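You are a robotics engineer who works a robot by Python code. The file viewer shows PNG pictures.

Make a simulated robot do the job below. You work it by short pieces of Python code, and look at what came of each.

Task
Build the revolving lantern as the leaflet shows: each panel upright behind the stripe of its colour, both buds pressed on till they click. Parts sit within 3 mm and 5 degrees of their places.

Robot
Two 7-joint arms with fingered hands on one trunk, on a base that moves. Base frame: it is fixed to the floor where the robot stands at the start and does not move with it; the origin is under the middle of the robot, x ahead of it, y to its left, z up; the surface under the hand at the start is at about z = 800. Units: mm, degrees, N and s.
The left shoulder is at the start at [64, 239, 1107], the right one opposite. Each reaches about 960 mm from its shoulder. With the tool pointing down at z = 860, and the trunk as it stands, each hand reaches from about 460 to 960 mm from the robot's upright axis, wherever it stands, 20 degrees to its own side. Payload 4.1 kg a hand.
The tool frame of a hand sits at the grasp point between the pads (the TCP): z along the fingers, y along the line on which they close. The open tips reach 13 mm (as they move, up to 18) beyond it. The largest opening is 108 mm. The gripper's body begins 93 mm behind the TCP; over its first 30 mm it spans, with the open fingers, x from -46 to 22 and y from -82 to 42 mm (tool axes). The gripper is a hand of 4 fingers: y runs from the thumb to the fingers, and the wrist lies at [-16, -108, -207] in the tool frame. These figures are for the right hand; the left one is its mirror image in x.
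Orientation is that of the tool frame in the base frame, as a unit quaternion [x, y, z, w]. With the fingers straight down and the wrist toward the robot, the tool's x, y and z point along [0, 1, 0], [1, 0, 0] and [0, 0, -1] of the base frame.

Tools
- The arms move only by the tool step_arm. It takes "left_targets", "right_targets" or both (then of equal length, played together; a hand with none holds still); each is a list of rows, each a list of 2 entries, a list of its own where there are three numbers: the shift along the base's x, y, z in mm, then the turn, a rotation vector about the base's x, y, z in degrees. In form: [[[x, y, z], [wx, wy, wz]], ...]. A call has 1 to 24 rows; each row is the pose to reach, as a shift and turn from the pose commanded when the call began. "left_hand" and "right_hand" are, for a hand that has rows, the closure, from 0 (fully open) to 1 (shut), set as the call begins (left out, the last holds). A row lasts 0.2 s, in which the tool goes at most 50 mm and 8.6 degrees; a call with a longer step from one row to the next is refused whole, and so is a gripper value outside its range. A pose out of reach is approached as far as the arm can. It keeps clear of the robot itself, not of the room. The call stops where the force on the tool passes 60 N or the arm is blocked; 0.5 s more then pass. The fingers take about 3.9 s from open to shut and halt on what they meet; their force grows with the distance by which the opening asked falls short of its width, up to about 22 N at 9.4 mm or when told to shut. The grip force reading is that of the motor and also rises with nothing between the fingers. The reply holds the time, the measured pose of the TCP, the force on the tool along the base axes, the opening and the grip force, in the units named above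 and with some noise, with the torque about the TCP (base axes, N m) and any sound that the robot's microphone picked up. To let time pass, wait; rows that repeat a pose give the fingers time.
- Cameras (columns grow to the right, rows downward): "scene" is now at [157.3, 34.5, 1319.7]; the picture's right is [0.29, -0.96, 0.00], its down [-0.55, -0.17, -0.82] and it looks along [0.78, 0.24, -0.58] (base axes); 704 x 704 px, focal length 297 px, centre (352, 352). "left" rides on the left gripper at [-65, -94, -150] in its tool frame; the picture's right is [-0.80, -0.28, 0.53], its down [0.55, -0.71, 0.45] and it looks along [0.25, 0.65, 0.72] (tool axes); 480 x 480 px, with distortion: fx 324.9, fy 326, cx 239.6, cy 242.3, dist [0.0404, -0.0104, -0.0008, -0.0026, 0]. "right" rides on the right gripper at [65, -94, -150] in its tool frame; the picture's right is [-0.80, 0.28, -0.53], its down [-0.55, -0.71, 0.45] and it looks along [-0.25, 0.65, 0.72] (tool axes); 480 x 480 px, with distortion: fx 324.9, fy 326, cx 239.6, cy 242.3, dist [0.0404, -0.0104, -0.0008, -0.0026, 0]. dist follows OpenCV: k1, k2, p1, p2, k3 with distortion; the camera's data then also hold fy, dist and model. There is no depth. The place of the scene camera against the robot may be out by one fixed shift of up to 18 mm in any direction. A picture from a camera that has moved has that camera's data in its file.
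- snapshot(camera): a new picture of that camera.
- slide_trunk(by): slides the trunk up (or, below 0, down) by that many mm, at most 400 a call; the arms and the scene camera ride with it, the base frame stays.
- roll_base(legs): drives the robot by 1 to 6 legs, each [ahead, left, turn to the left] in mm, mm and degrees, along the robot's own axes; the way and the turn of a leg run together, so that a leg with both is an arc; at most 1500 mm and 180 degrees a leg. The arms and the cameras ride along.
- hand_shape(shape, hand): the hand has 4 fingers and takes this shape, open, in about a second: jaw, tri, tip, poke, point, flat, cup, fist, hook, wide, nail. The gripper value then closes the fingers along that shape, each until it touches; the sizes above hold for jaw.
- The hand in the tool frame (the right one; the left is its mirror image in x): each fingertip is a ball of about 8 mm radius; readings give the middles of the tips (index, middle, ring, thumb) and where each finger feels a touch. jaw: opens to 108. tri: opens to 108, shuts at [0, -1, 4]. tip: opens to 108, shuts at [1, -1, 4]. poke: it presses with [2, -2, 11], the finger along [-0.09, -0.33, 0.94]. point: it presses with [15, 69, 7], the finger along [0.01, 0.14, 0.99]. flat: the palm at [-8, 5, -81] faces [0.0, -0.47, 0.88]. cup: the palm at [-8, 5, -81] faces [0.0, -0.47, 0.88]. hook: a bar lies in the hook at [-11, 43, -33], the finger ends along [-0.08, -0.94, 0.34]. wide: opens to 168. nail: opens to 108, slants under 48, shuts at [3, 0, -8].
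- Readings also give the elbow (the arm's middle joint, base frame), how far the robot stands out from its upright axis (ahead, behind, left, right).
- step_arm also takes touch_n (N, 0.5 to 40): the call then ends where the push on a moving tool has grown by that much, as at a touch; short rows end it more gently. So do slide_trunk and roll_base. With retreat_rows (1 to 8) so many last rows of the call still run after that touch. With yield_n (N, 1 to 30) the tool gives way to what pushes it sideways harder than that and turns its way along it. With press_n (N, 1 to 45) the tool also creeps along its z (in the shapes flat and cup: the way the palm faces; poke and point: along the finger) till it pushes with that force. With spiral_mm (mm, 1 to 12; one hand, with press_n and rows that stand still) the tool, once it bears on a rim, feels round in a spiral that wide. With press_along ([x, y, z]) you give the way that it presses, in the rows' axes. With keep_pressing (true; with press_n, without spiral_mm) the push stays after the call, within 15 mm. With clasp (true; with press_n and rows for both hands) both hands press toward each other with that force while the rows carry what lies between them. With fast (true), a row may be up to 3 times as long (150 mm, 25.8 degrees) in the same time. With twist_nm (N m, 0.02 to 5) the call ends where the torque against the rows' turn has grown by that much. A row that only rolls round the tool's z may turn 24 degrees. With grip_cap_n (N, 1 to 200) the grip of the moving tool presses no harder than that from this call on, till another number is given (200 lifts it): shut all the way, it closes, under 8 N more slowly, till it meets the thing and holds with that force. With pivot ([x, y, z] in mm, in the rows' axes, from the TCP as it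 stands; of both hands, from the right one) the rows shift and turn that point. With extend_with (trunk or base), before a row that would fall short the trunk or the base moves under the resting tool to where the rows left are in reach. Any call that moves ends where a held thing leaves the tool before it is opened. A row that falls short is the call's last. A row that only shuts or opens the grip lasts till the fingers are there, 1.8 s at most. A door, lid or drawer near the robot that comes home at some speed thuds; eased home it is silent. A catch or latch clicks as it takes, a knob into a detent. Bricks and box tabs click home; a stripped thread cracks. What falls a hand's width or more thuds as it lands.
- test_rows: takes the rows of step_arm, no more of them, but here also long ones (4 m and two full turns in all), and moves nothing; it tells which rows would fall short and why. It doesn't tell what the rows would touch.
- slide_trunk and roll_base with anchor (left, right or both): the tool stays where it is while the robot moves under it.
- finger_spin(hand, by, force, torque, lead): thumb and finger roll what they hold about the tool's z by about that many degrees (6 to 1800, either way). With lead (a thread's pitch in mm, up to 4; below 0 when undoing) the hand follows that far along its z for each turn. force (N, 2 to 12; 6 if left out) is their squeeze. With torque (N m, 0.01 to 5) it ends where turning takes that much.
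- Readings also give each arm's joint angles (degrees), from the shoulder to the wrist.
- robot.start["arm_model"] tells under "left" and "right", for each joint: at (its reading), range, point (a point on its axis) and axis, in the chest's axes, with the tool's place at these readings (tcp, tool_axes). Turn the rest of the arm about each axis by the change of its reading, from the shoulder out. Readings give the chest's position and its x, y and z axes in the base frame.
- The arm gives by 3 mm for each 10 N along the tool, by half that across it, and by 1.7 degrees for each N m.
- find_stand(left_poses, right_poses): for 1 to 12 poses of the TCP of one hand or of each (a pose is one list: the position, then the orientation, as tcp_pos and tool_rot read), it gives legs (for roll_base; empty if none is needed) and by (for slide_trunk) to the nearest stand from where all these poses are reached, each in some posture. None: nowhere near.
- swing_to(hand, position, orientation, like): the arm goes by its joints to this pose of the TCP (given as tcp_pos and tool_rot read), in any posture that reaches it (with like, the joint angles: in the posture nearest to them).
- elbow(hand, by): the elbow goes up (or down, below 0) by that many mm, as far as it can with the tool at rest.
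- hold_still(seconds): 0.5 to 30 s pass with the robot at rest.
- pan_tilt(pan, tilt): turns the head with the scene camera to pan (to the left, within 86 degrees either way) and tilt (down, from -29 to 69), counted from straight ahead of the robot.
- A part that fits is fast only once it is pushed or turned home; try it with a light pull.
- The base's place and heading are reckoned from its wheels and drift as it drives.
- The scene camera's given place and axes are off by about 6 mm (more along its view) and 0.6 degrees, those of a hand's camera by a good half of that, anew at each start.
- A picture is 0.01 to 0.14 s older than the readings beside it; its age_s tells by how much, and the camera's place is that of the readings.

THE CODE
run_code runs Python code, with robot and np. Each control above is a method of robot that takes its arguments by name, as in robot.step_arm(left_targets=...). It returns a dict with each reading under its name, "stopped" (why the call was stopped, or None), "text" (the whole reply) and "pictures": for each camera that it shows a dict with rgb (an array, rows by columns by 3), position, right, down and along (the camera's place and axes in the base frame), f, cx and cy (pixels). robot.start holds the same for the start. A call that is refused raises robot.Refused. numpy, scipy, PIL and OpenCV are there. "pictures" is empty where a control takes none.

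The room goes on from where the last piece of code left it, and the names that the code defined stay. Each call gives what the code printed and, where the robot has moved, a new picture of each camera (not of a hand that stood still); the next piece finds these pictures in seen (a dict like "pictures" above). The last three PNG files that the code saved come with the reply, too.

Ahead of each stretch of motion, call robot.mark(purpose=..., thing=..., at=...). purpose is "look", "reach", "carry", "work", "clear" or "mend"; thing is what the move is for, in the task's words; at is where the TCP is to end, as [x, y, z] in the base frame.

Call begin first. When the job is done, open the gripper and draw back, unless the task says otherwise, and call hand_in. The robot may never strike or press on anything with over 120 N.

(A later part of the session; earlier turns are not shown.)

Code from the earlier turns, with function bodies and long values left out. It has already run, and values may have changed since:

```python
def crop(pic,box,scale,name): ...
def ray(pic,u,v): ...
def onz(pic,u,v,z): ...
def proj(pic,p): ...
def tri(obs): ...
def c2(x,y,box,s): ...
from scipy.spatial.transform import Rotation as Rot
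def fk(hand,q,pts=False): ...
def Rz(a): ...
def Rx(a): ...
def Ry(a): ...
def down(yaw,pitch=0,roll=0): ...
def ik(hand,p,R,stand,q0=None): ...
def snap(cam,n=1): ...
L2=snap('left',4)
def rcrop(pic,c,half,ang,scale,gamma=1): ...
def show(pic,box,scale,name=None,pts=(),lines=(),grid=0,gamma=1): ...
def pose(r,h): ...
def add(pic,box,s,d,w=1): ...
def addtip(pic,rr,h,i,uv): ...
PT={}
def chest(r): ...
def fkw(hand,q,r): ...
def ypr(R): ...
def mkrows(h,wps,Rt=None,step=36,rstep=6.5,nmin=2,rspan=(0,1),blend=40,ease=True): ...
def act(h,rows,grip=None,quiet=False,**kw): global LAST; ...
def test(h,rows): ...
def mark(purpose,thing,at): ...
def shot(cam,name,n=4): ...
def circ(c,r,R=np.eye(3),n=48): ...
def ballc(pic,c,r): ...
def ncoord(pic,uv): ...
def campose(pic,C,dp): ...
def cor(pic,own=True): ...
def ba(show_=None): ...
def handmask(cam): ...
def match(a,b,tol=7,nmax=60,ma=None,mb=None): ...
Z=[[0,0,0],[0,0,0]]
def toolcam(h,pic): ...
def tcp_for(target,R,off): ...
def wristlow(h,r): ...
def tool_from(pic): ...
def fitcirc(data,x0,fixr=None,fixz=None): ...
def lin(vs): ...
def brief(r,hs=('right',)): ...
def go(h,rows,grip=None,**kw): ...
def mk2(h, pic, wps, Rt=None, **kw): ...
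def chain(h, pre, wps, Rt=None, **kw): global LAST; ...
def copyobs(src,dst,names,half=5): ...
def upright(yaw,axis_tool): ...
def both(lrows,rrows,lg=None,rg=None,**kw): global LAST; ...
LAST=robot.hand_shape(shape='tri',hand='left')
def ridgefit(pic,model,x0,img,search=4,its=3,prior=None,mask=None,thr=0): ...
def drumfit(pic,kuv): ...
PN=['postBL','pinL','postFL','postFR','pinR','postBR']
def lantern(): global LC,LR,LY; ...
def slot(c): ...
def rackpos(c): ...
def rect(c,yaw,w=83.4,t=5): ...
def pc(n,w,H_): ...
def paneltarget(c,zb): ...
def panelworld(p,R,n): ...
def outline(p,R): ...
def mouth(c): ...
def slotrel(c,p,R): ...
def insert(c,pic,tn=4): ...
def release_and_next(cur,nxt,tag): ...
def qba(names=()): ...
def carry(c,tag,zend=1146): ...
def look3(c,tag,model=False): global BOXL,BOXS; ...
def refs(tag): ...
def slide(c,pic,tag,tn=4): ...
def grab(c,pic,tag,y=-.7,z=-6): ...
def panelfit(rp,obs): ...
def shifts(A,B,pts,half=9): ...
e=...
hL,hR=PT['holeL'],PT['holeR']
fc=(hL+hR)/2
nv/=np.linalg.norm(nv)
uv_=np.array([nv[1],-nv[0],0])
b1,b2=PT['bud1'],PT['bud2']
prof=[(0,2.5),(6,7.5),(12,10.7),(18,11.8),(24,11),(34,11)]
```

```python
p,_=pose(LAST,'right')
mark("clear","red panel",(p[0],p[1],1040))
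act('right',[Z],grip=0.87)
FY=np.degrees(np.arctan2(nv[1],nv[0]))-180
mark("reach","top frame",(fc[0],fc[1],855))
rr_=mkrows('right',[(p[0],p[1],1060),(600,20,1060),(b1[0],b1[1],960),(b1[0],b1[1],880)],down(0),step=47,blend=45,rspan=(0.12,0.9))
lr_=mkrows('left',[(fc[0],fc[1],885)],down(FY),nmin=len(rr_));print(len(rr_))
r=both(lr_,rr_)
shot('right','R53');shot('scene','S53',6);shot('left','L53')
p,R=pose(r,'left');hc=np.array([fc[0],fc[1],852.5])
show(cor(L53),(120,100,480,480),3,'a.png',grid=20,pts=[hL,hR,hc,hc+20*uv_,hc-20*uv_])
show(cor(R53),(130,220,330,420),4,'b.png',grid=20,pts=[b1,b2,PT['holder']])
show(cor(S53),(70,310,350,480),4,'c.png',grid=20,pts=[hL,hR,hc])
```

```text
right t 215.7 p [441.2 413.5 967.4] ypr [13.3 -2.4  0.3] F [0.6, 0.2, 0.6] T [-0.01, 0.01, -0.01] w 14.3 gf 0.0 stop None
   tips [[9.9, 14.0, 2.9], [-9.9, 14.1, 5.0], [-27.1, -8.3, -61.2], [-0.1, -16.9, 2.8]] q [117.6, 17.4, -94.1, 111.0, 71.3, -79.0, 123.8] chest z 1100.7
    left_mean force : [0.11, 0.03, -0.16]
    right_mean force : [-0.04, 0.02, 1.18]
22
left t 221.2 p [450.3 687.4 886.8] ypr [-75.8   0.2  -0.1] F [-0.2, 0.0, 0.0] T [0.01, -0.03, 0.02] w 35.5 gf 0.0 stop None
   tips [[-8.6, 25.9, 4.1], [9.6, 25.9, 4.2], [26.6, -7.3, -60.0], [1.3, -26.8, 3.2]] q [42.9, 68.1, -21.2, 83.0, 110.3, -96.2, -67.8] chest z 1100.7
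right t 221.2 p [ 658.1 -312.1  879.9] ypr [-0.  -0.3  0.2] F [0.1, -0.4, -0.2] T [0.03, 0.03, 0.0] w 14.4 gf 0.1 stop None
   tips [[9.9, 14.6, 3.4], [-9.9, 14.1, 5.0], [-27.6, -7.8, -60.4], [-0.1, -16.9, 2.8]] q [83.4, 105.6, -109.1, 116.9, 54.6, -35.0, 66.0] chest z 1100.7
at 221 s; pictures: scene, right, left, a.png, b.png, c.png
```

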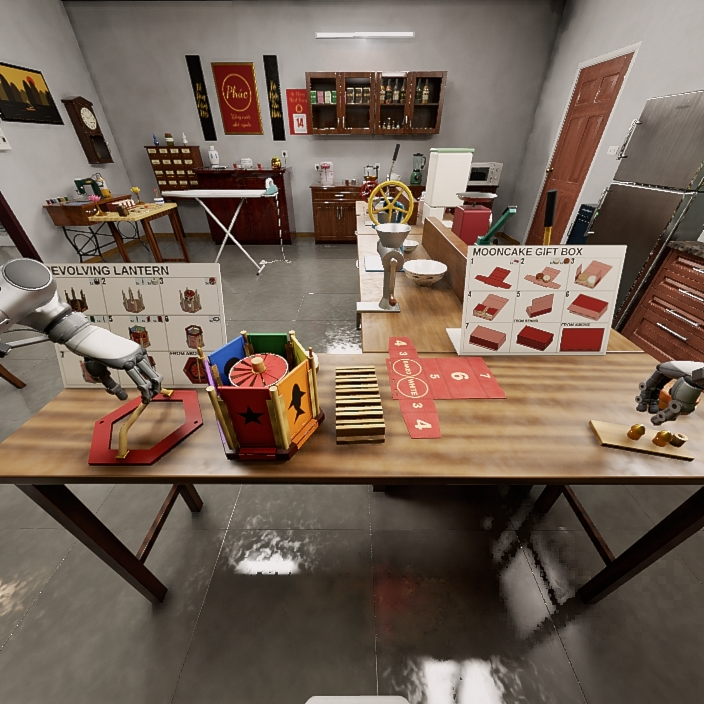

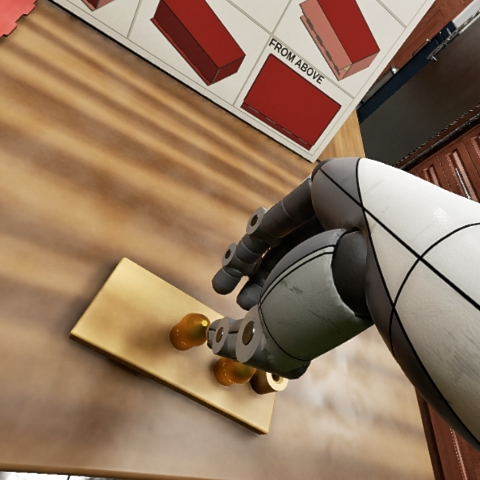

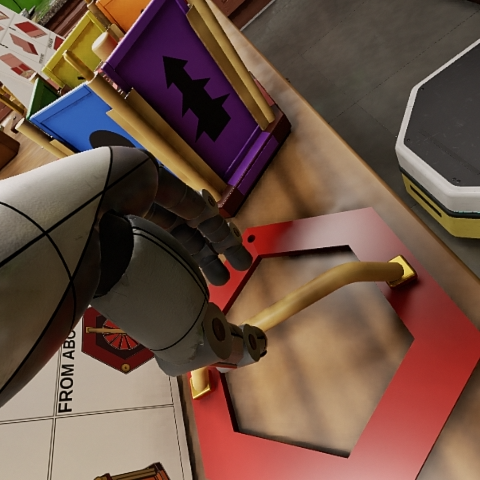

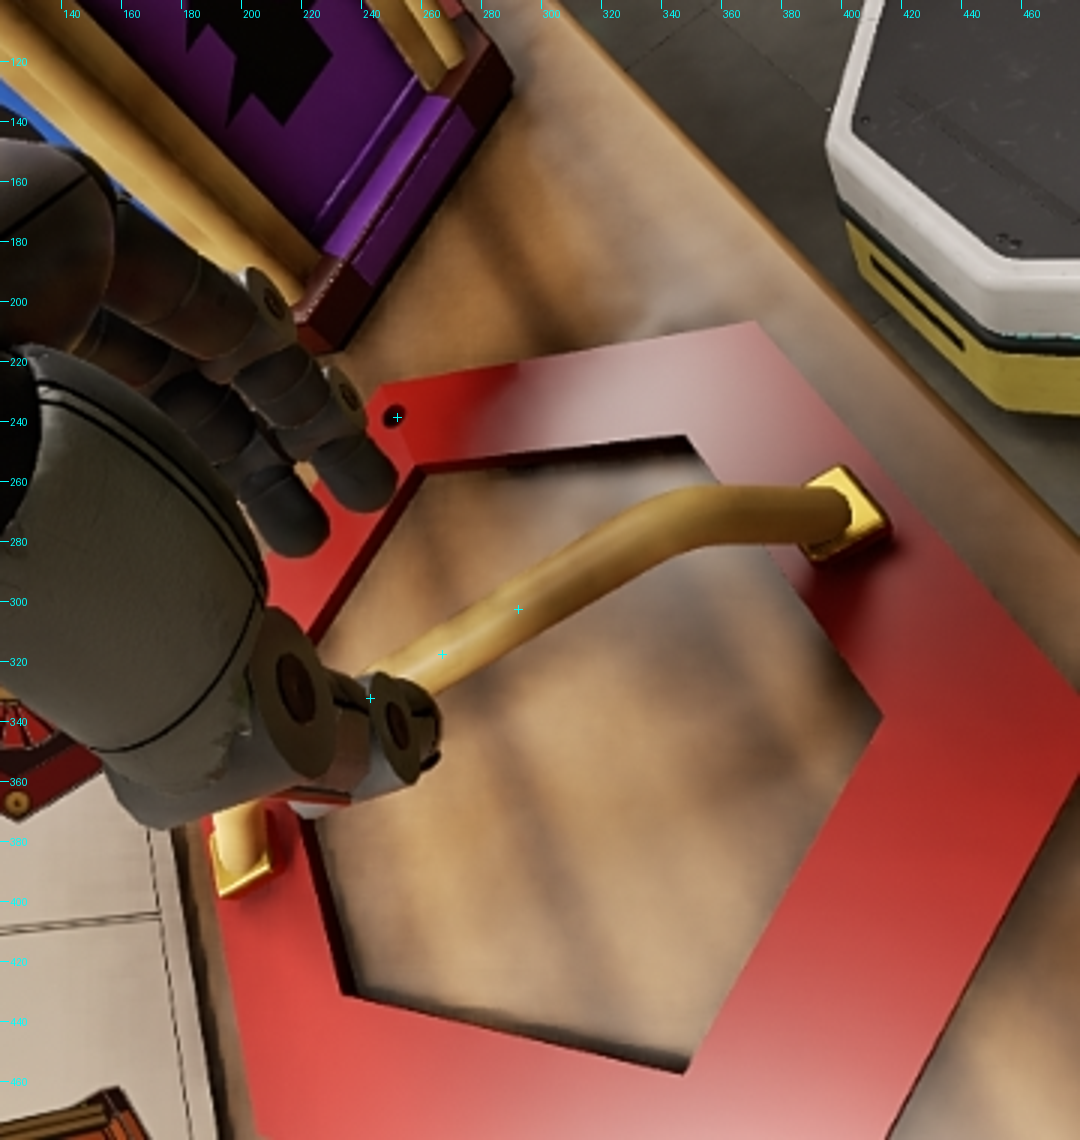

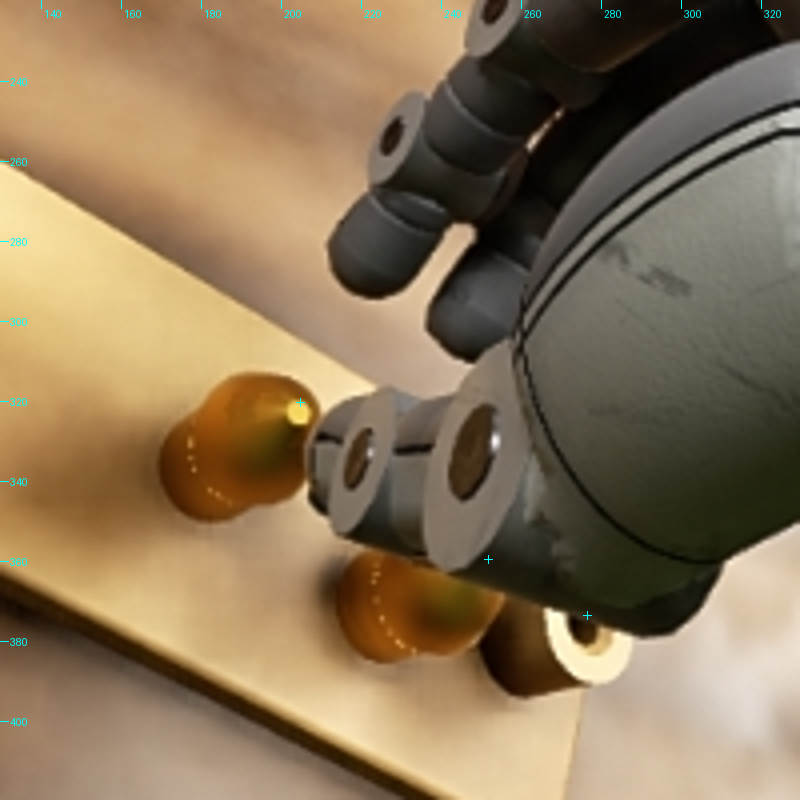

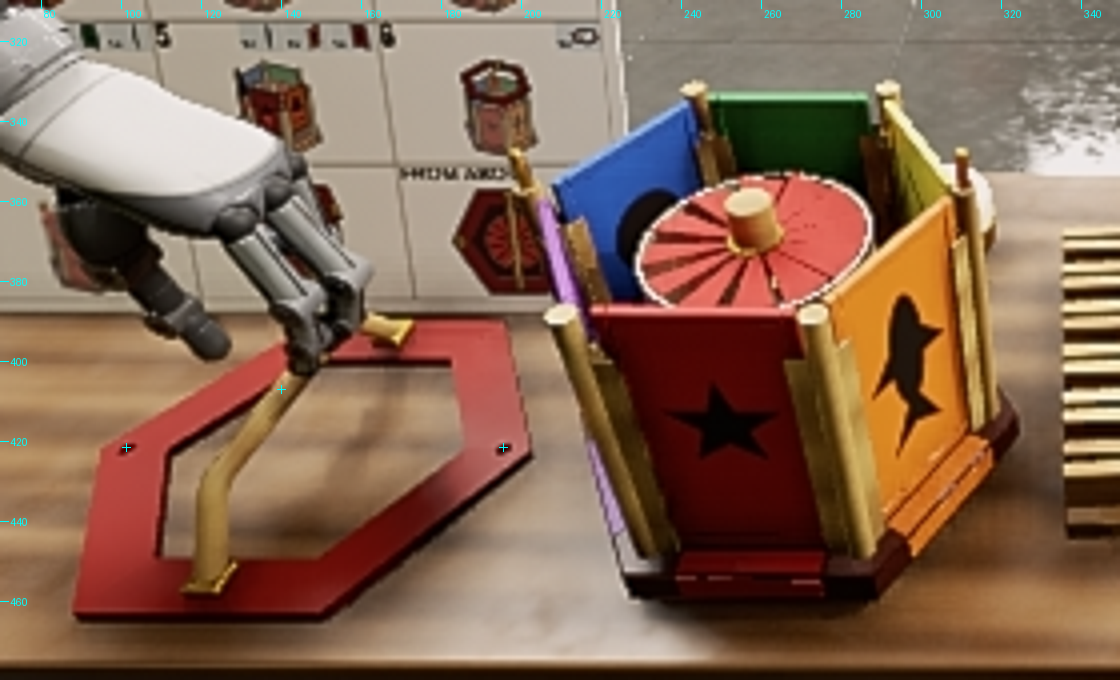

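```python
add(L52,(230,230),4,dict(oR=(291,62),oFR=(651,81),oFL=(853,481),oL=(530,838),iR=(316,148),iFR=(570,173),iFL=(686,442),iL=(479,678),iBL=(204,581),holeR=(299,95),holeL=(506,771)))
copyobs(L50,L52,['postFL','pinL','pinR'])
add(L53,(120,100),3,dict(oR=(379,385),oFR=(756,320),iR=(415,466),iFR=(687,435),iFL=(884,716),iL=(685,1075),iBL=(341,994),holeR=(394,416)))
add(L2,(0,0),2,dict(oR=(830,375),oFR=(842,521),oFL=(680,611),iR=(780,402),iFR=(784,502),iFL=(678,560),iL=(591,519)),.7)
add(R53,(130,220),4,dict(bud1=(298,413),holder=(589,630)));add(R53,(0,0),1,dict(trayFR=(268,433.3),trayBL=(124,257.3)),.6)
match(R10,R53,nmax=25)
qba(['bud1','bud2','holeR','holeL'])
hL,hR=PT['holeL'],PT['holeR'];fc=(hL+hR)/2;b1=PT['bud1']
for n in ('oR','oFR','oFL','iR','iFR','iFL','iL','iBL'): v=down(FY).T@(PT[n]-fc);print(n,v,'%.1f'%np.hypot(*v[:2]))
tl=tcp_for((fc[0],fc[1],852.5),down(FY),[0.5,-1,2.8]);tr=tcp_for(b1-[0,0,20],down(0),[0.3,-1.5,3.7])
lr_=mk2('left',L53,[tl+[0,0,20],tl],down(FY),nmin=9,blend=5);rr_=mk2('right',R53,[tr+[0,0,32],tr],down(0),nmin=9,blend=6)
r=both(lr_,rr_,rg=0.65)
shot('right','R54a');shot('left','L54a')
show(cor(L54a),(120,100,480,480),3,'a.png',grid=20,pts=[hR,hc,hc+20*uv_,hc-20*uv_])
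show(cor(R54a),(150,220,310,380),5,'b.png',grid=20,pts=[b1])
```

```text
copied 2
matches R10 R53 25
  L53 [-0.2, -0.07, -0.51, 0.09, 0.11, -0.03]
  R53 [1.01, 0.14, -0.14, 0.06, -0.08, -0.01]
bud1 [ 657.7 -311.8  848. ] [0.2 0.5 0.4 0.2 0.2]
bud2 [ 651.1 -353.   847.8] [0.6 0.8 0.8 0.3 0.1 0.1]
holeR [474.9 589.2 808. ] [0.3 0.1 0.1 0.5 0.7 0.2 0.6 0.  0.2 0.2 0.4 0.1 0.3 0.1 0.1 0.1 0.6 0.2
 0.2 0.1 0.1 0.  0.1 0.  0.1 0.1 0.3 0.3 0.3 0.2 0.2 0.1]
holeL [424.4 789.7 808. ] [0.4 0.3 0.1 0.3 0.2 0.2 0.3 0.1 0.1 0.4 0.1 0.1 0.2 0.2 0.2 0.1 0.1 0.1
 0.2]
lantern [524.2 434.8   0. ] yaw 14.10 R 103.39
oR [  0.6 120.8   3.8] 120.8
oFR [-102.7   60.2    1.7] 119.1
oFL [-101.9  -58.5    4. ] 117.5
iR [ 0.5 82.7  1.8] 82.7
iFR [-71.3  40.8   0.8] 82.1
iFL [-70.7 -41.1  -1.2] 81.8
iL [  0.  -81.9   0.7] 81.9
iBL [ 70.7 -40.8  -0.8] 81.6
left t 223.9 p [449.9 688.7 854.5] ypr [-75.8   0.2  -0.1] F [0.4, -0.9, 0.2] T [0.01, 0.0, -0.03] w 35.5 gf 0.1 stop None
   tips [[-8.6, 25.9, 4.1], [9.6, 25.9, 4.2], [26.6, -7.3, -60.0], [1.3, -26.8, 3.2]] q [40.7, 66.8, -21.7, 82.6, 108.7, -94.4, -70.0] chest z 1099.4
right t 223.9 p [ 659.5 -311.8  831.8] ypr [-0.  -0.3  0.2] F [-0.3, -0.7, 0.1] T [0.0, 0.01, -0.01] w 36.0 gf 0.1 stop None
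   tips [[9.7, 26.5, 4.8], [-9.3, 26.2, 5.1], [-27.6, -7.8, -60.4], [-2.0, -27.4, 2.9]] q [83.0, 102.0, -117.7, 114.2, 41.9, -28.8, 77.9] chest z 1099.4
at 224 s; pictures: scene, right, left, a.png, b.png
```

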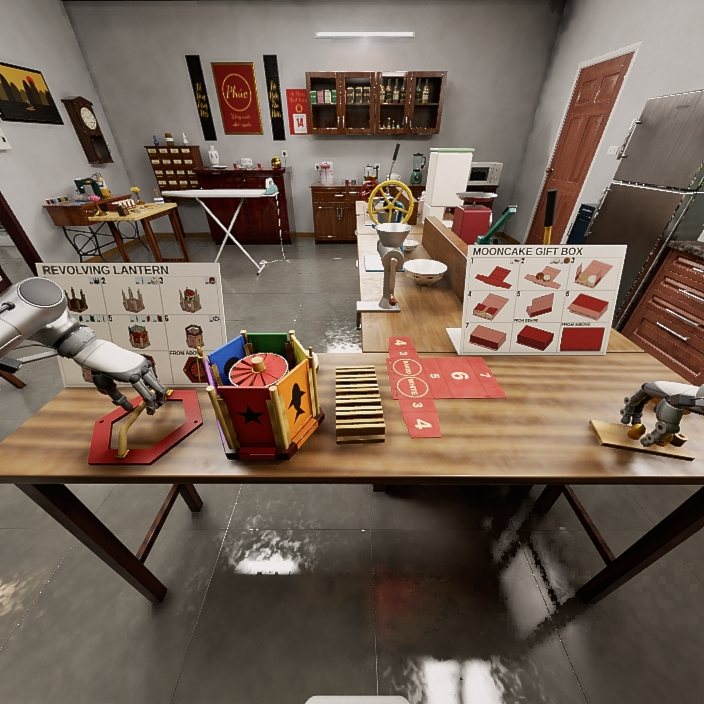

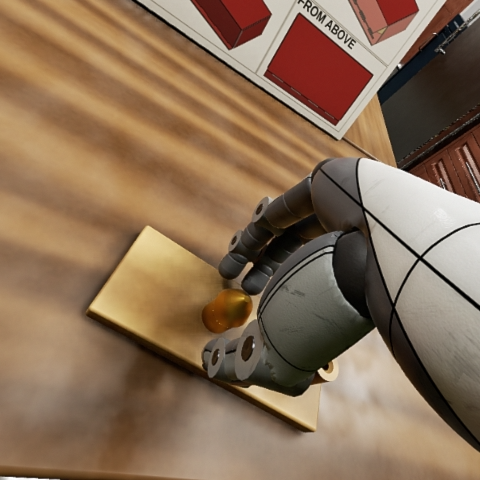

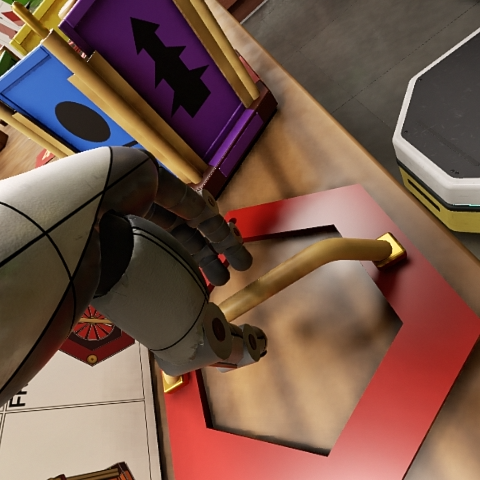

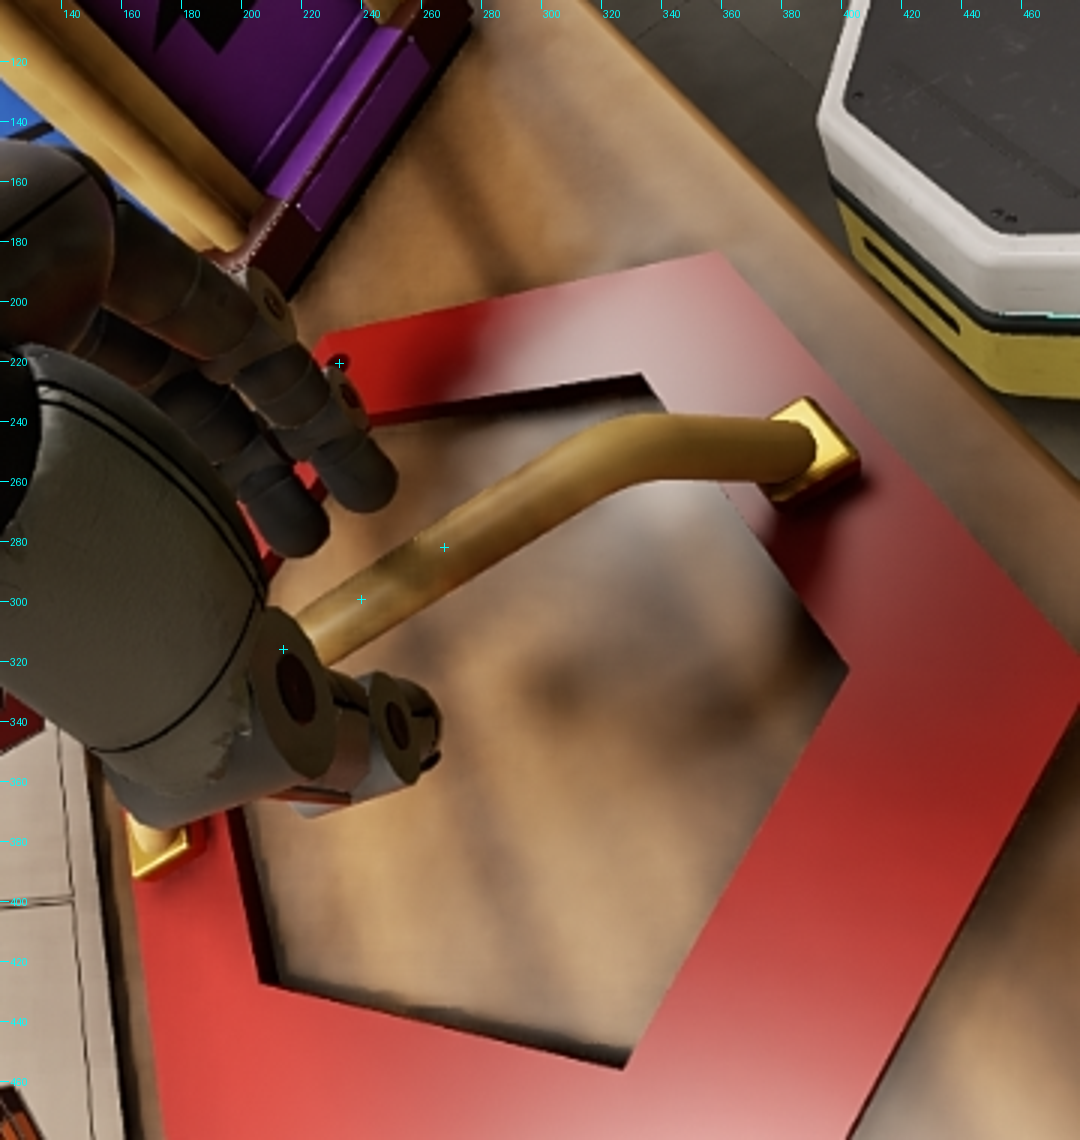

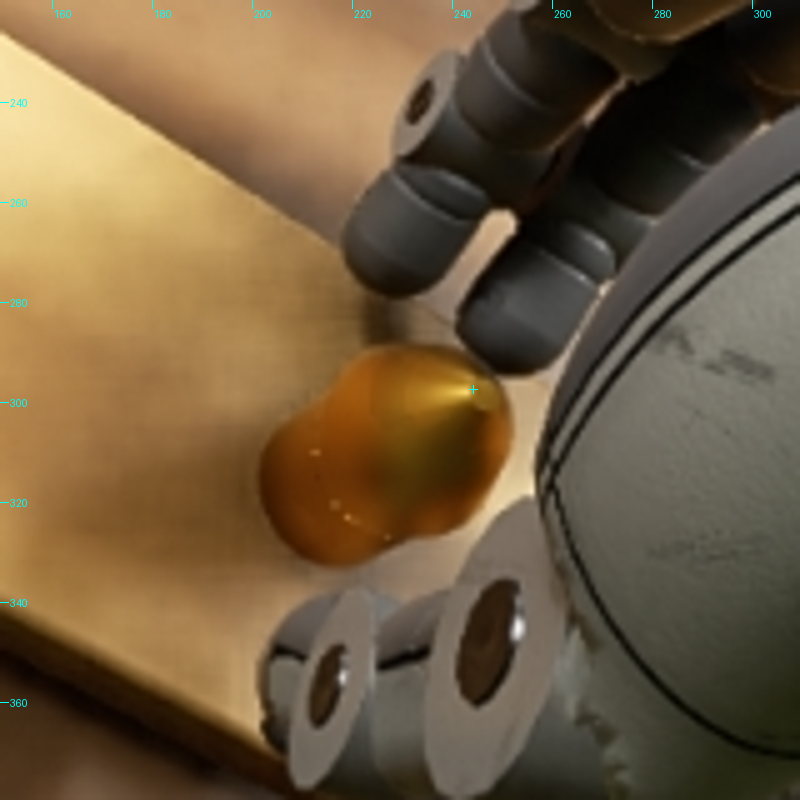

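```python
add(L54a,(120,100),3,dict(oFR=(717,251),iFR=(642,373),iFL=(850,670),iL=(624,1070),iBL=(260,982)))
r=both([Z],[Z],lg=1,rg=1,grip_cap_n=16)
shot('right','R54');shot('left','L54')
show(cor(L54),(120,100,480,480),3,'a.png',grid=20,pts=[hR,hc,hc+20*uv_,hc-20*uv_])
show(cor(R54),(150,220,310,380),5,'b.png',grid=20,pts=[b1])
```

```text
left t 225.8 p [449.8 689.1 854.5] ypr [-75.8   0.2  -0.1] F [-0.7, -0.3, 0.2] T [0.0, -0.01, -0.01] w 7.4 gf 15.9 stop None
   tips [[-9.6, 9.6, 4.4], [10.0, 9.7, 4.2], [27.1, -7.4, -66.0], [0.7, -12.5, 3.1]] q [40.7, 66.8, -21.7, 82.5, 108.7, -94.5, -70.1] chest z 1099.4
right t 225.8 p [ 659.5 -311.9  831.7] ypr [-0.  -0.3  0.2] F [0.2, 0.4, 0.1] T [-0.01, 0.0, 0.03] w 15.1 gf 15.8 stop None
   tips [[9.6, 14.6, 3.5], [-10.0, 12.1, 2.6], [-26.9, -6.9, -67.0], [-0.8, -14.3, 2.1]] q [83.0, 102.0, -117.7, 114.2, 41.9, -28.8, 77.9] chest z 1099.4
    left_mean force : [-0.04, -0.16, -0.05]
    left_touch : [[-8.9, 4.7, 4.6], [9.8, 5.9, 4.9], None, [0.4, -8.0, 4.0]]
    right_mean force : [0.15, -0.14, -0.1]
    right_touch : [[6.8, 10.1, 2.5], [-6.1, 9.1, 3.3], None, [0.4, -7.9, 0.9]]
at 226 s; pictures: scene, right, left, a.png, b.png
```

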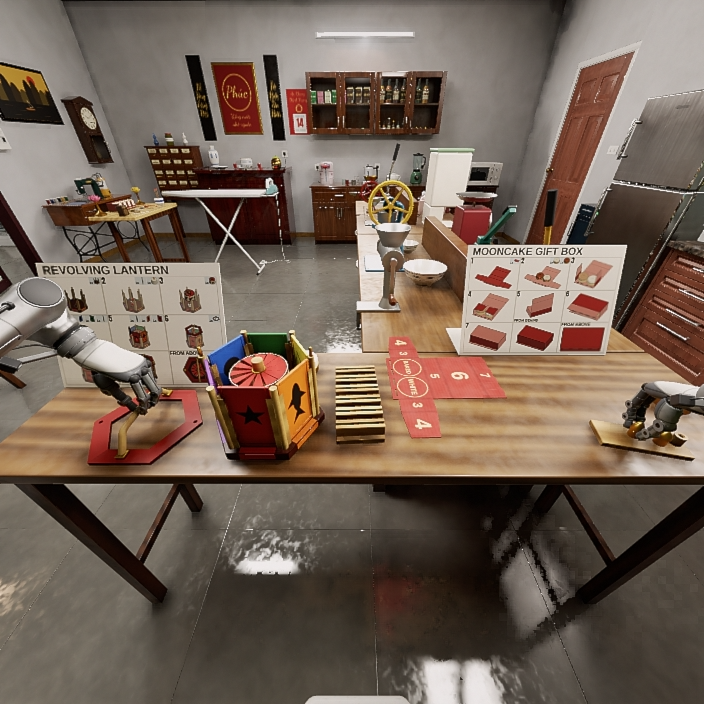

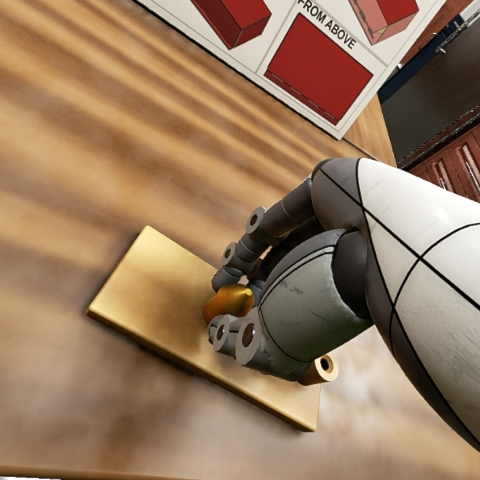

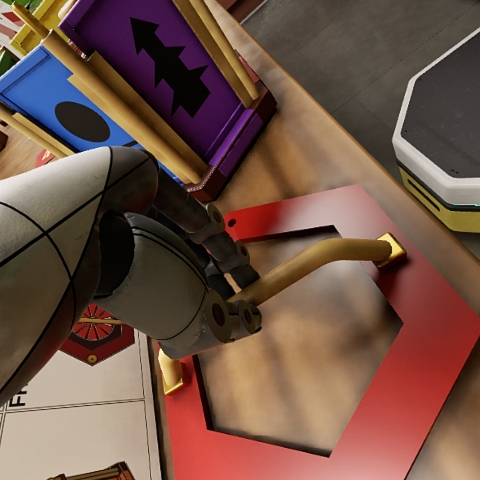

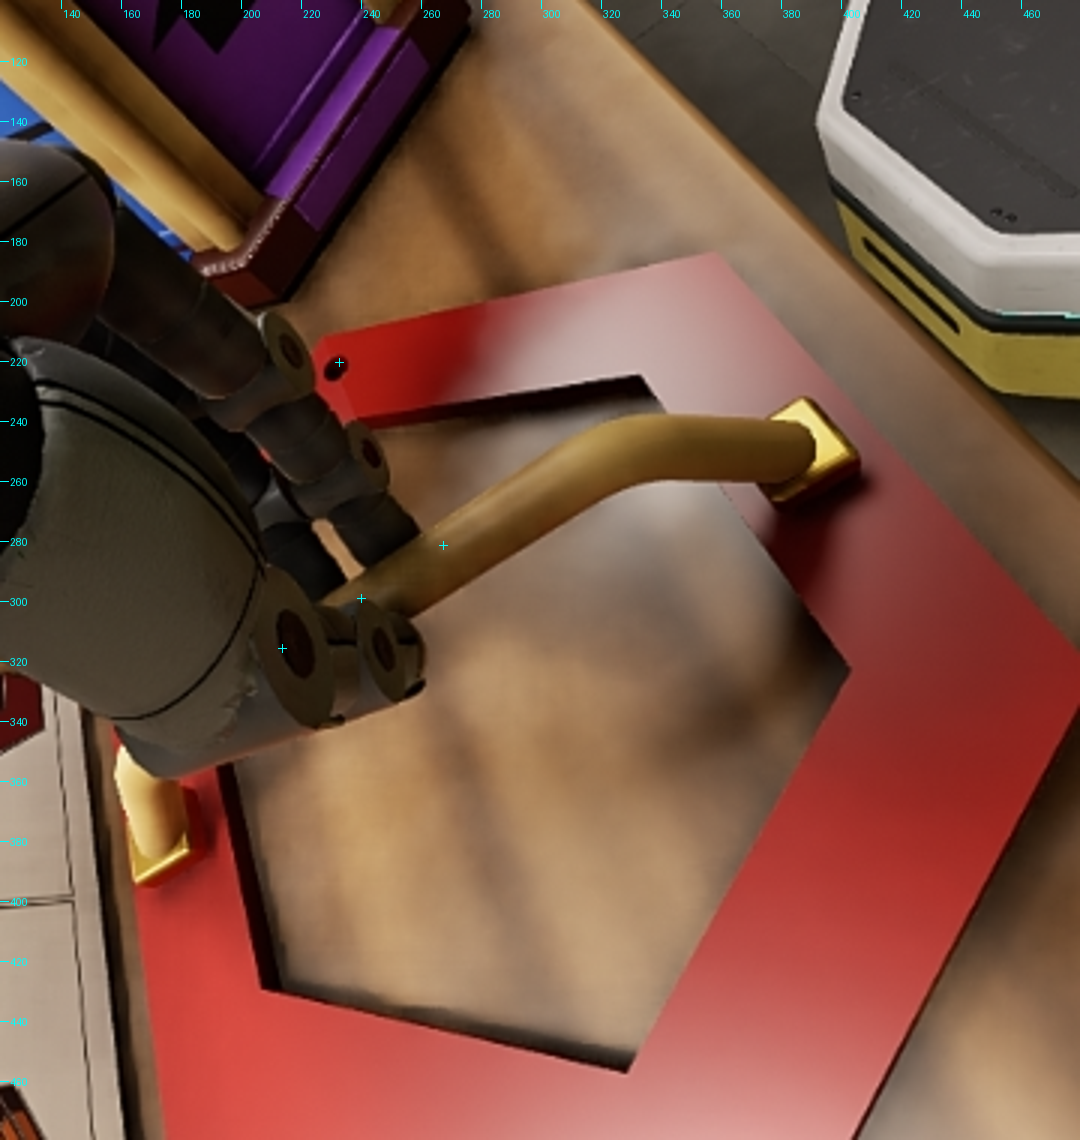

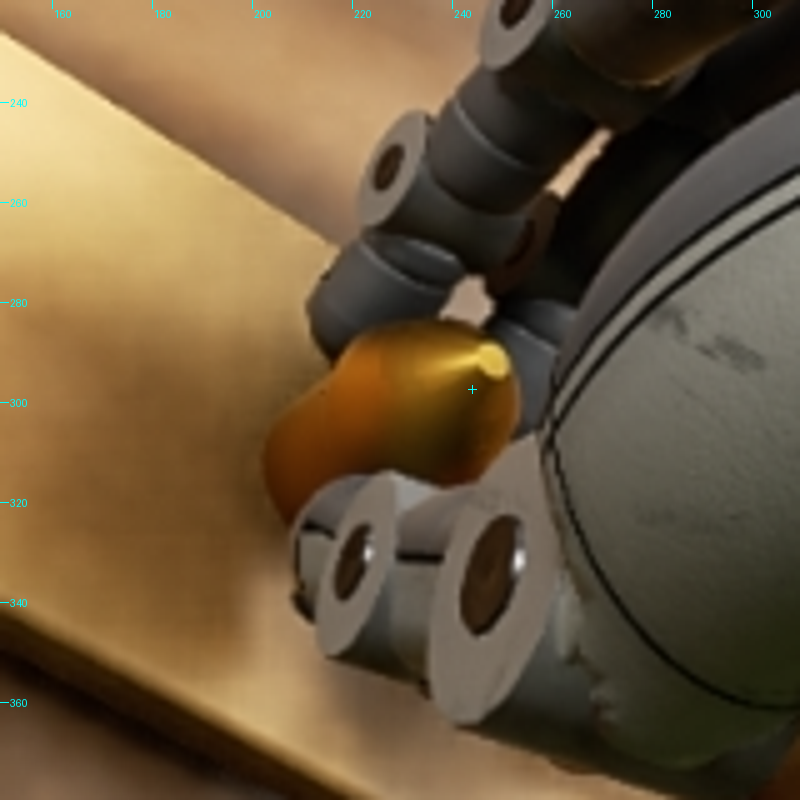

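```python
pl,_=pose(LAST,'left');pr,_=pose(LAST,'right');lantern()
mark("carry","top frame",(LC[0],LC[1],1029))
rr_=chain('right',[(0,0,5),(0,0,14)],[(pr[0],pr[1],960),(600,20,1065),(555,228,1055)],down(55),step=40,blend=80,rspan=(0.1,0.95))
lr_=chain('left',[(0,0,3),(0,0,9)],[(pl[0],pl[1],1085),(LC[0],LC[1]-1,1080),(LC[0],LC[1]-1,1068)],down(LY-90),step=26,blend=38,nmin=len(rr_)-2)
if len(lr_)>len(rr_): rr_=chain('right',[(0,0,5),(0,0,14)],[(pr[0],pr[1],960),(600,20,1065),(555,228,1055)],down(55),step=40,blend=80,rspan=(0.1,0.95),nmin=len(lr_)-2)
print(len(lr_),len(rr_))
r=both(lr_,rr_)
shot('right','R55');shot('scene','S55',6);shot('left','L55')
show(cor(L55),(120,120,480,480),3,'a.png',grid=20,pts=[PT[n] for n in PN])
show(cor(R55),(20,0,300,340),3.5,'b.png',grid=20,pts=[PT[n] for n in PN])
show(cor(S55),(170,290,340,410),7,'c.png',grid=20,pts=[PT[n] for n in PN])
```

```text
lantern [524.2 434.8   0. ] yaw 14.10 R 103.39
23 23
left t 231.1 p [ 522.1  435.9 1068.1] ypr [-76.3  -0.4   0.3] F [1.1, 0.1, -1.3] T [-0.03, 0.04, -0.02] w 7.1 gf 15.6 stop None
   tips [[-8.9, 10.8, 5.4], [10.0, 9.7, 4.2], [26.6, -3.8, -70.1], [0.7, -12.5, 3.1]] q [72.3, 60.1, -34.7, 99.8, 115.3, -88.3, -30.2] chest z 1099.9
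right t 231.1 p [ 554.5  229.1 1054.9] ypr [54.8  0.4 -0.2] F [0.1, 0.5, -0.4] T [-0.01, -0.02, 0.01] w 13.9 gf 15.9 stop None
   tips [[9.2, 14.5, 3.9], [-10.4, 11.8, 5.1], [-27.5, -4.0, -71.1], [-0.8, -14.3, 2.1]] q [113.3, 57.7, -93.1, 121.9, 82.8, -48.8, 55.8] chest z 1099.9
    left_touch : [[-9.4, 5.0, 4.9], [9.9, 5.7, 5.2], None, [0.0, -7.9, 3.8]]
    right_touch : [[6.7, 9.8, 2.7], [-5.5, 8.1, 2.9], None, [1.3, -8.9, 0.7]]
at 231 s; pictures: scene, right, left, a.png, b.png, c.png
```

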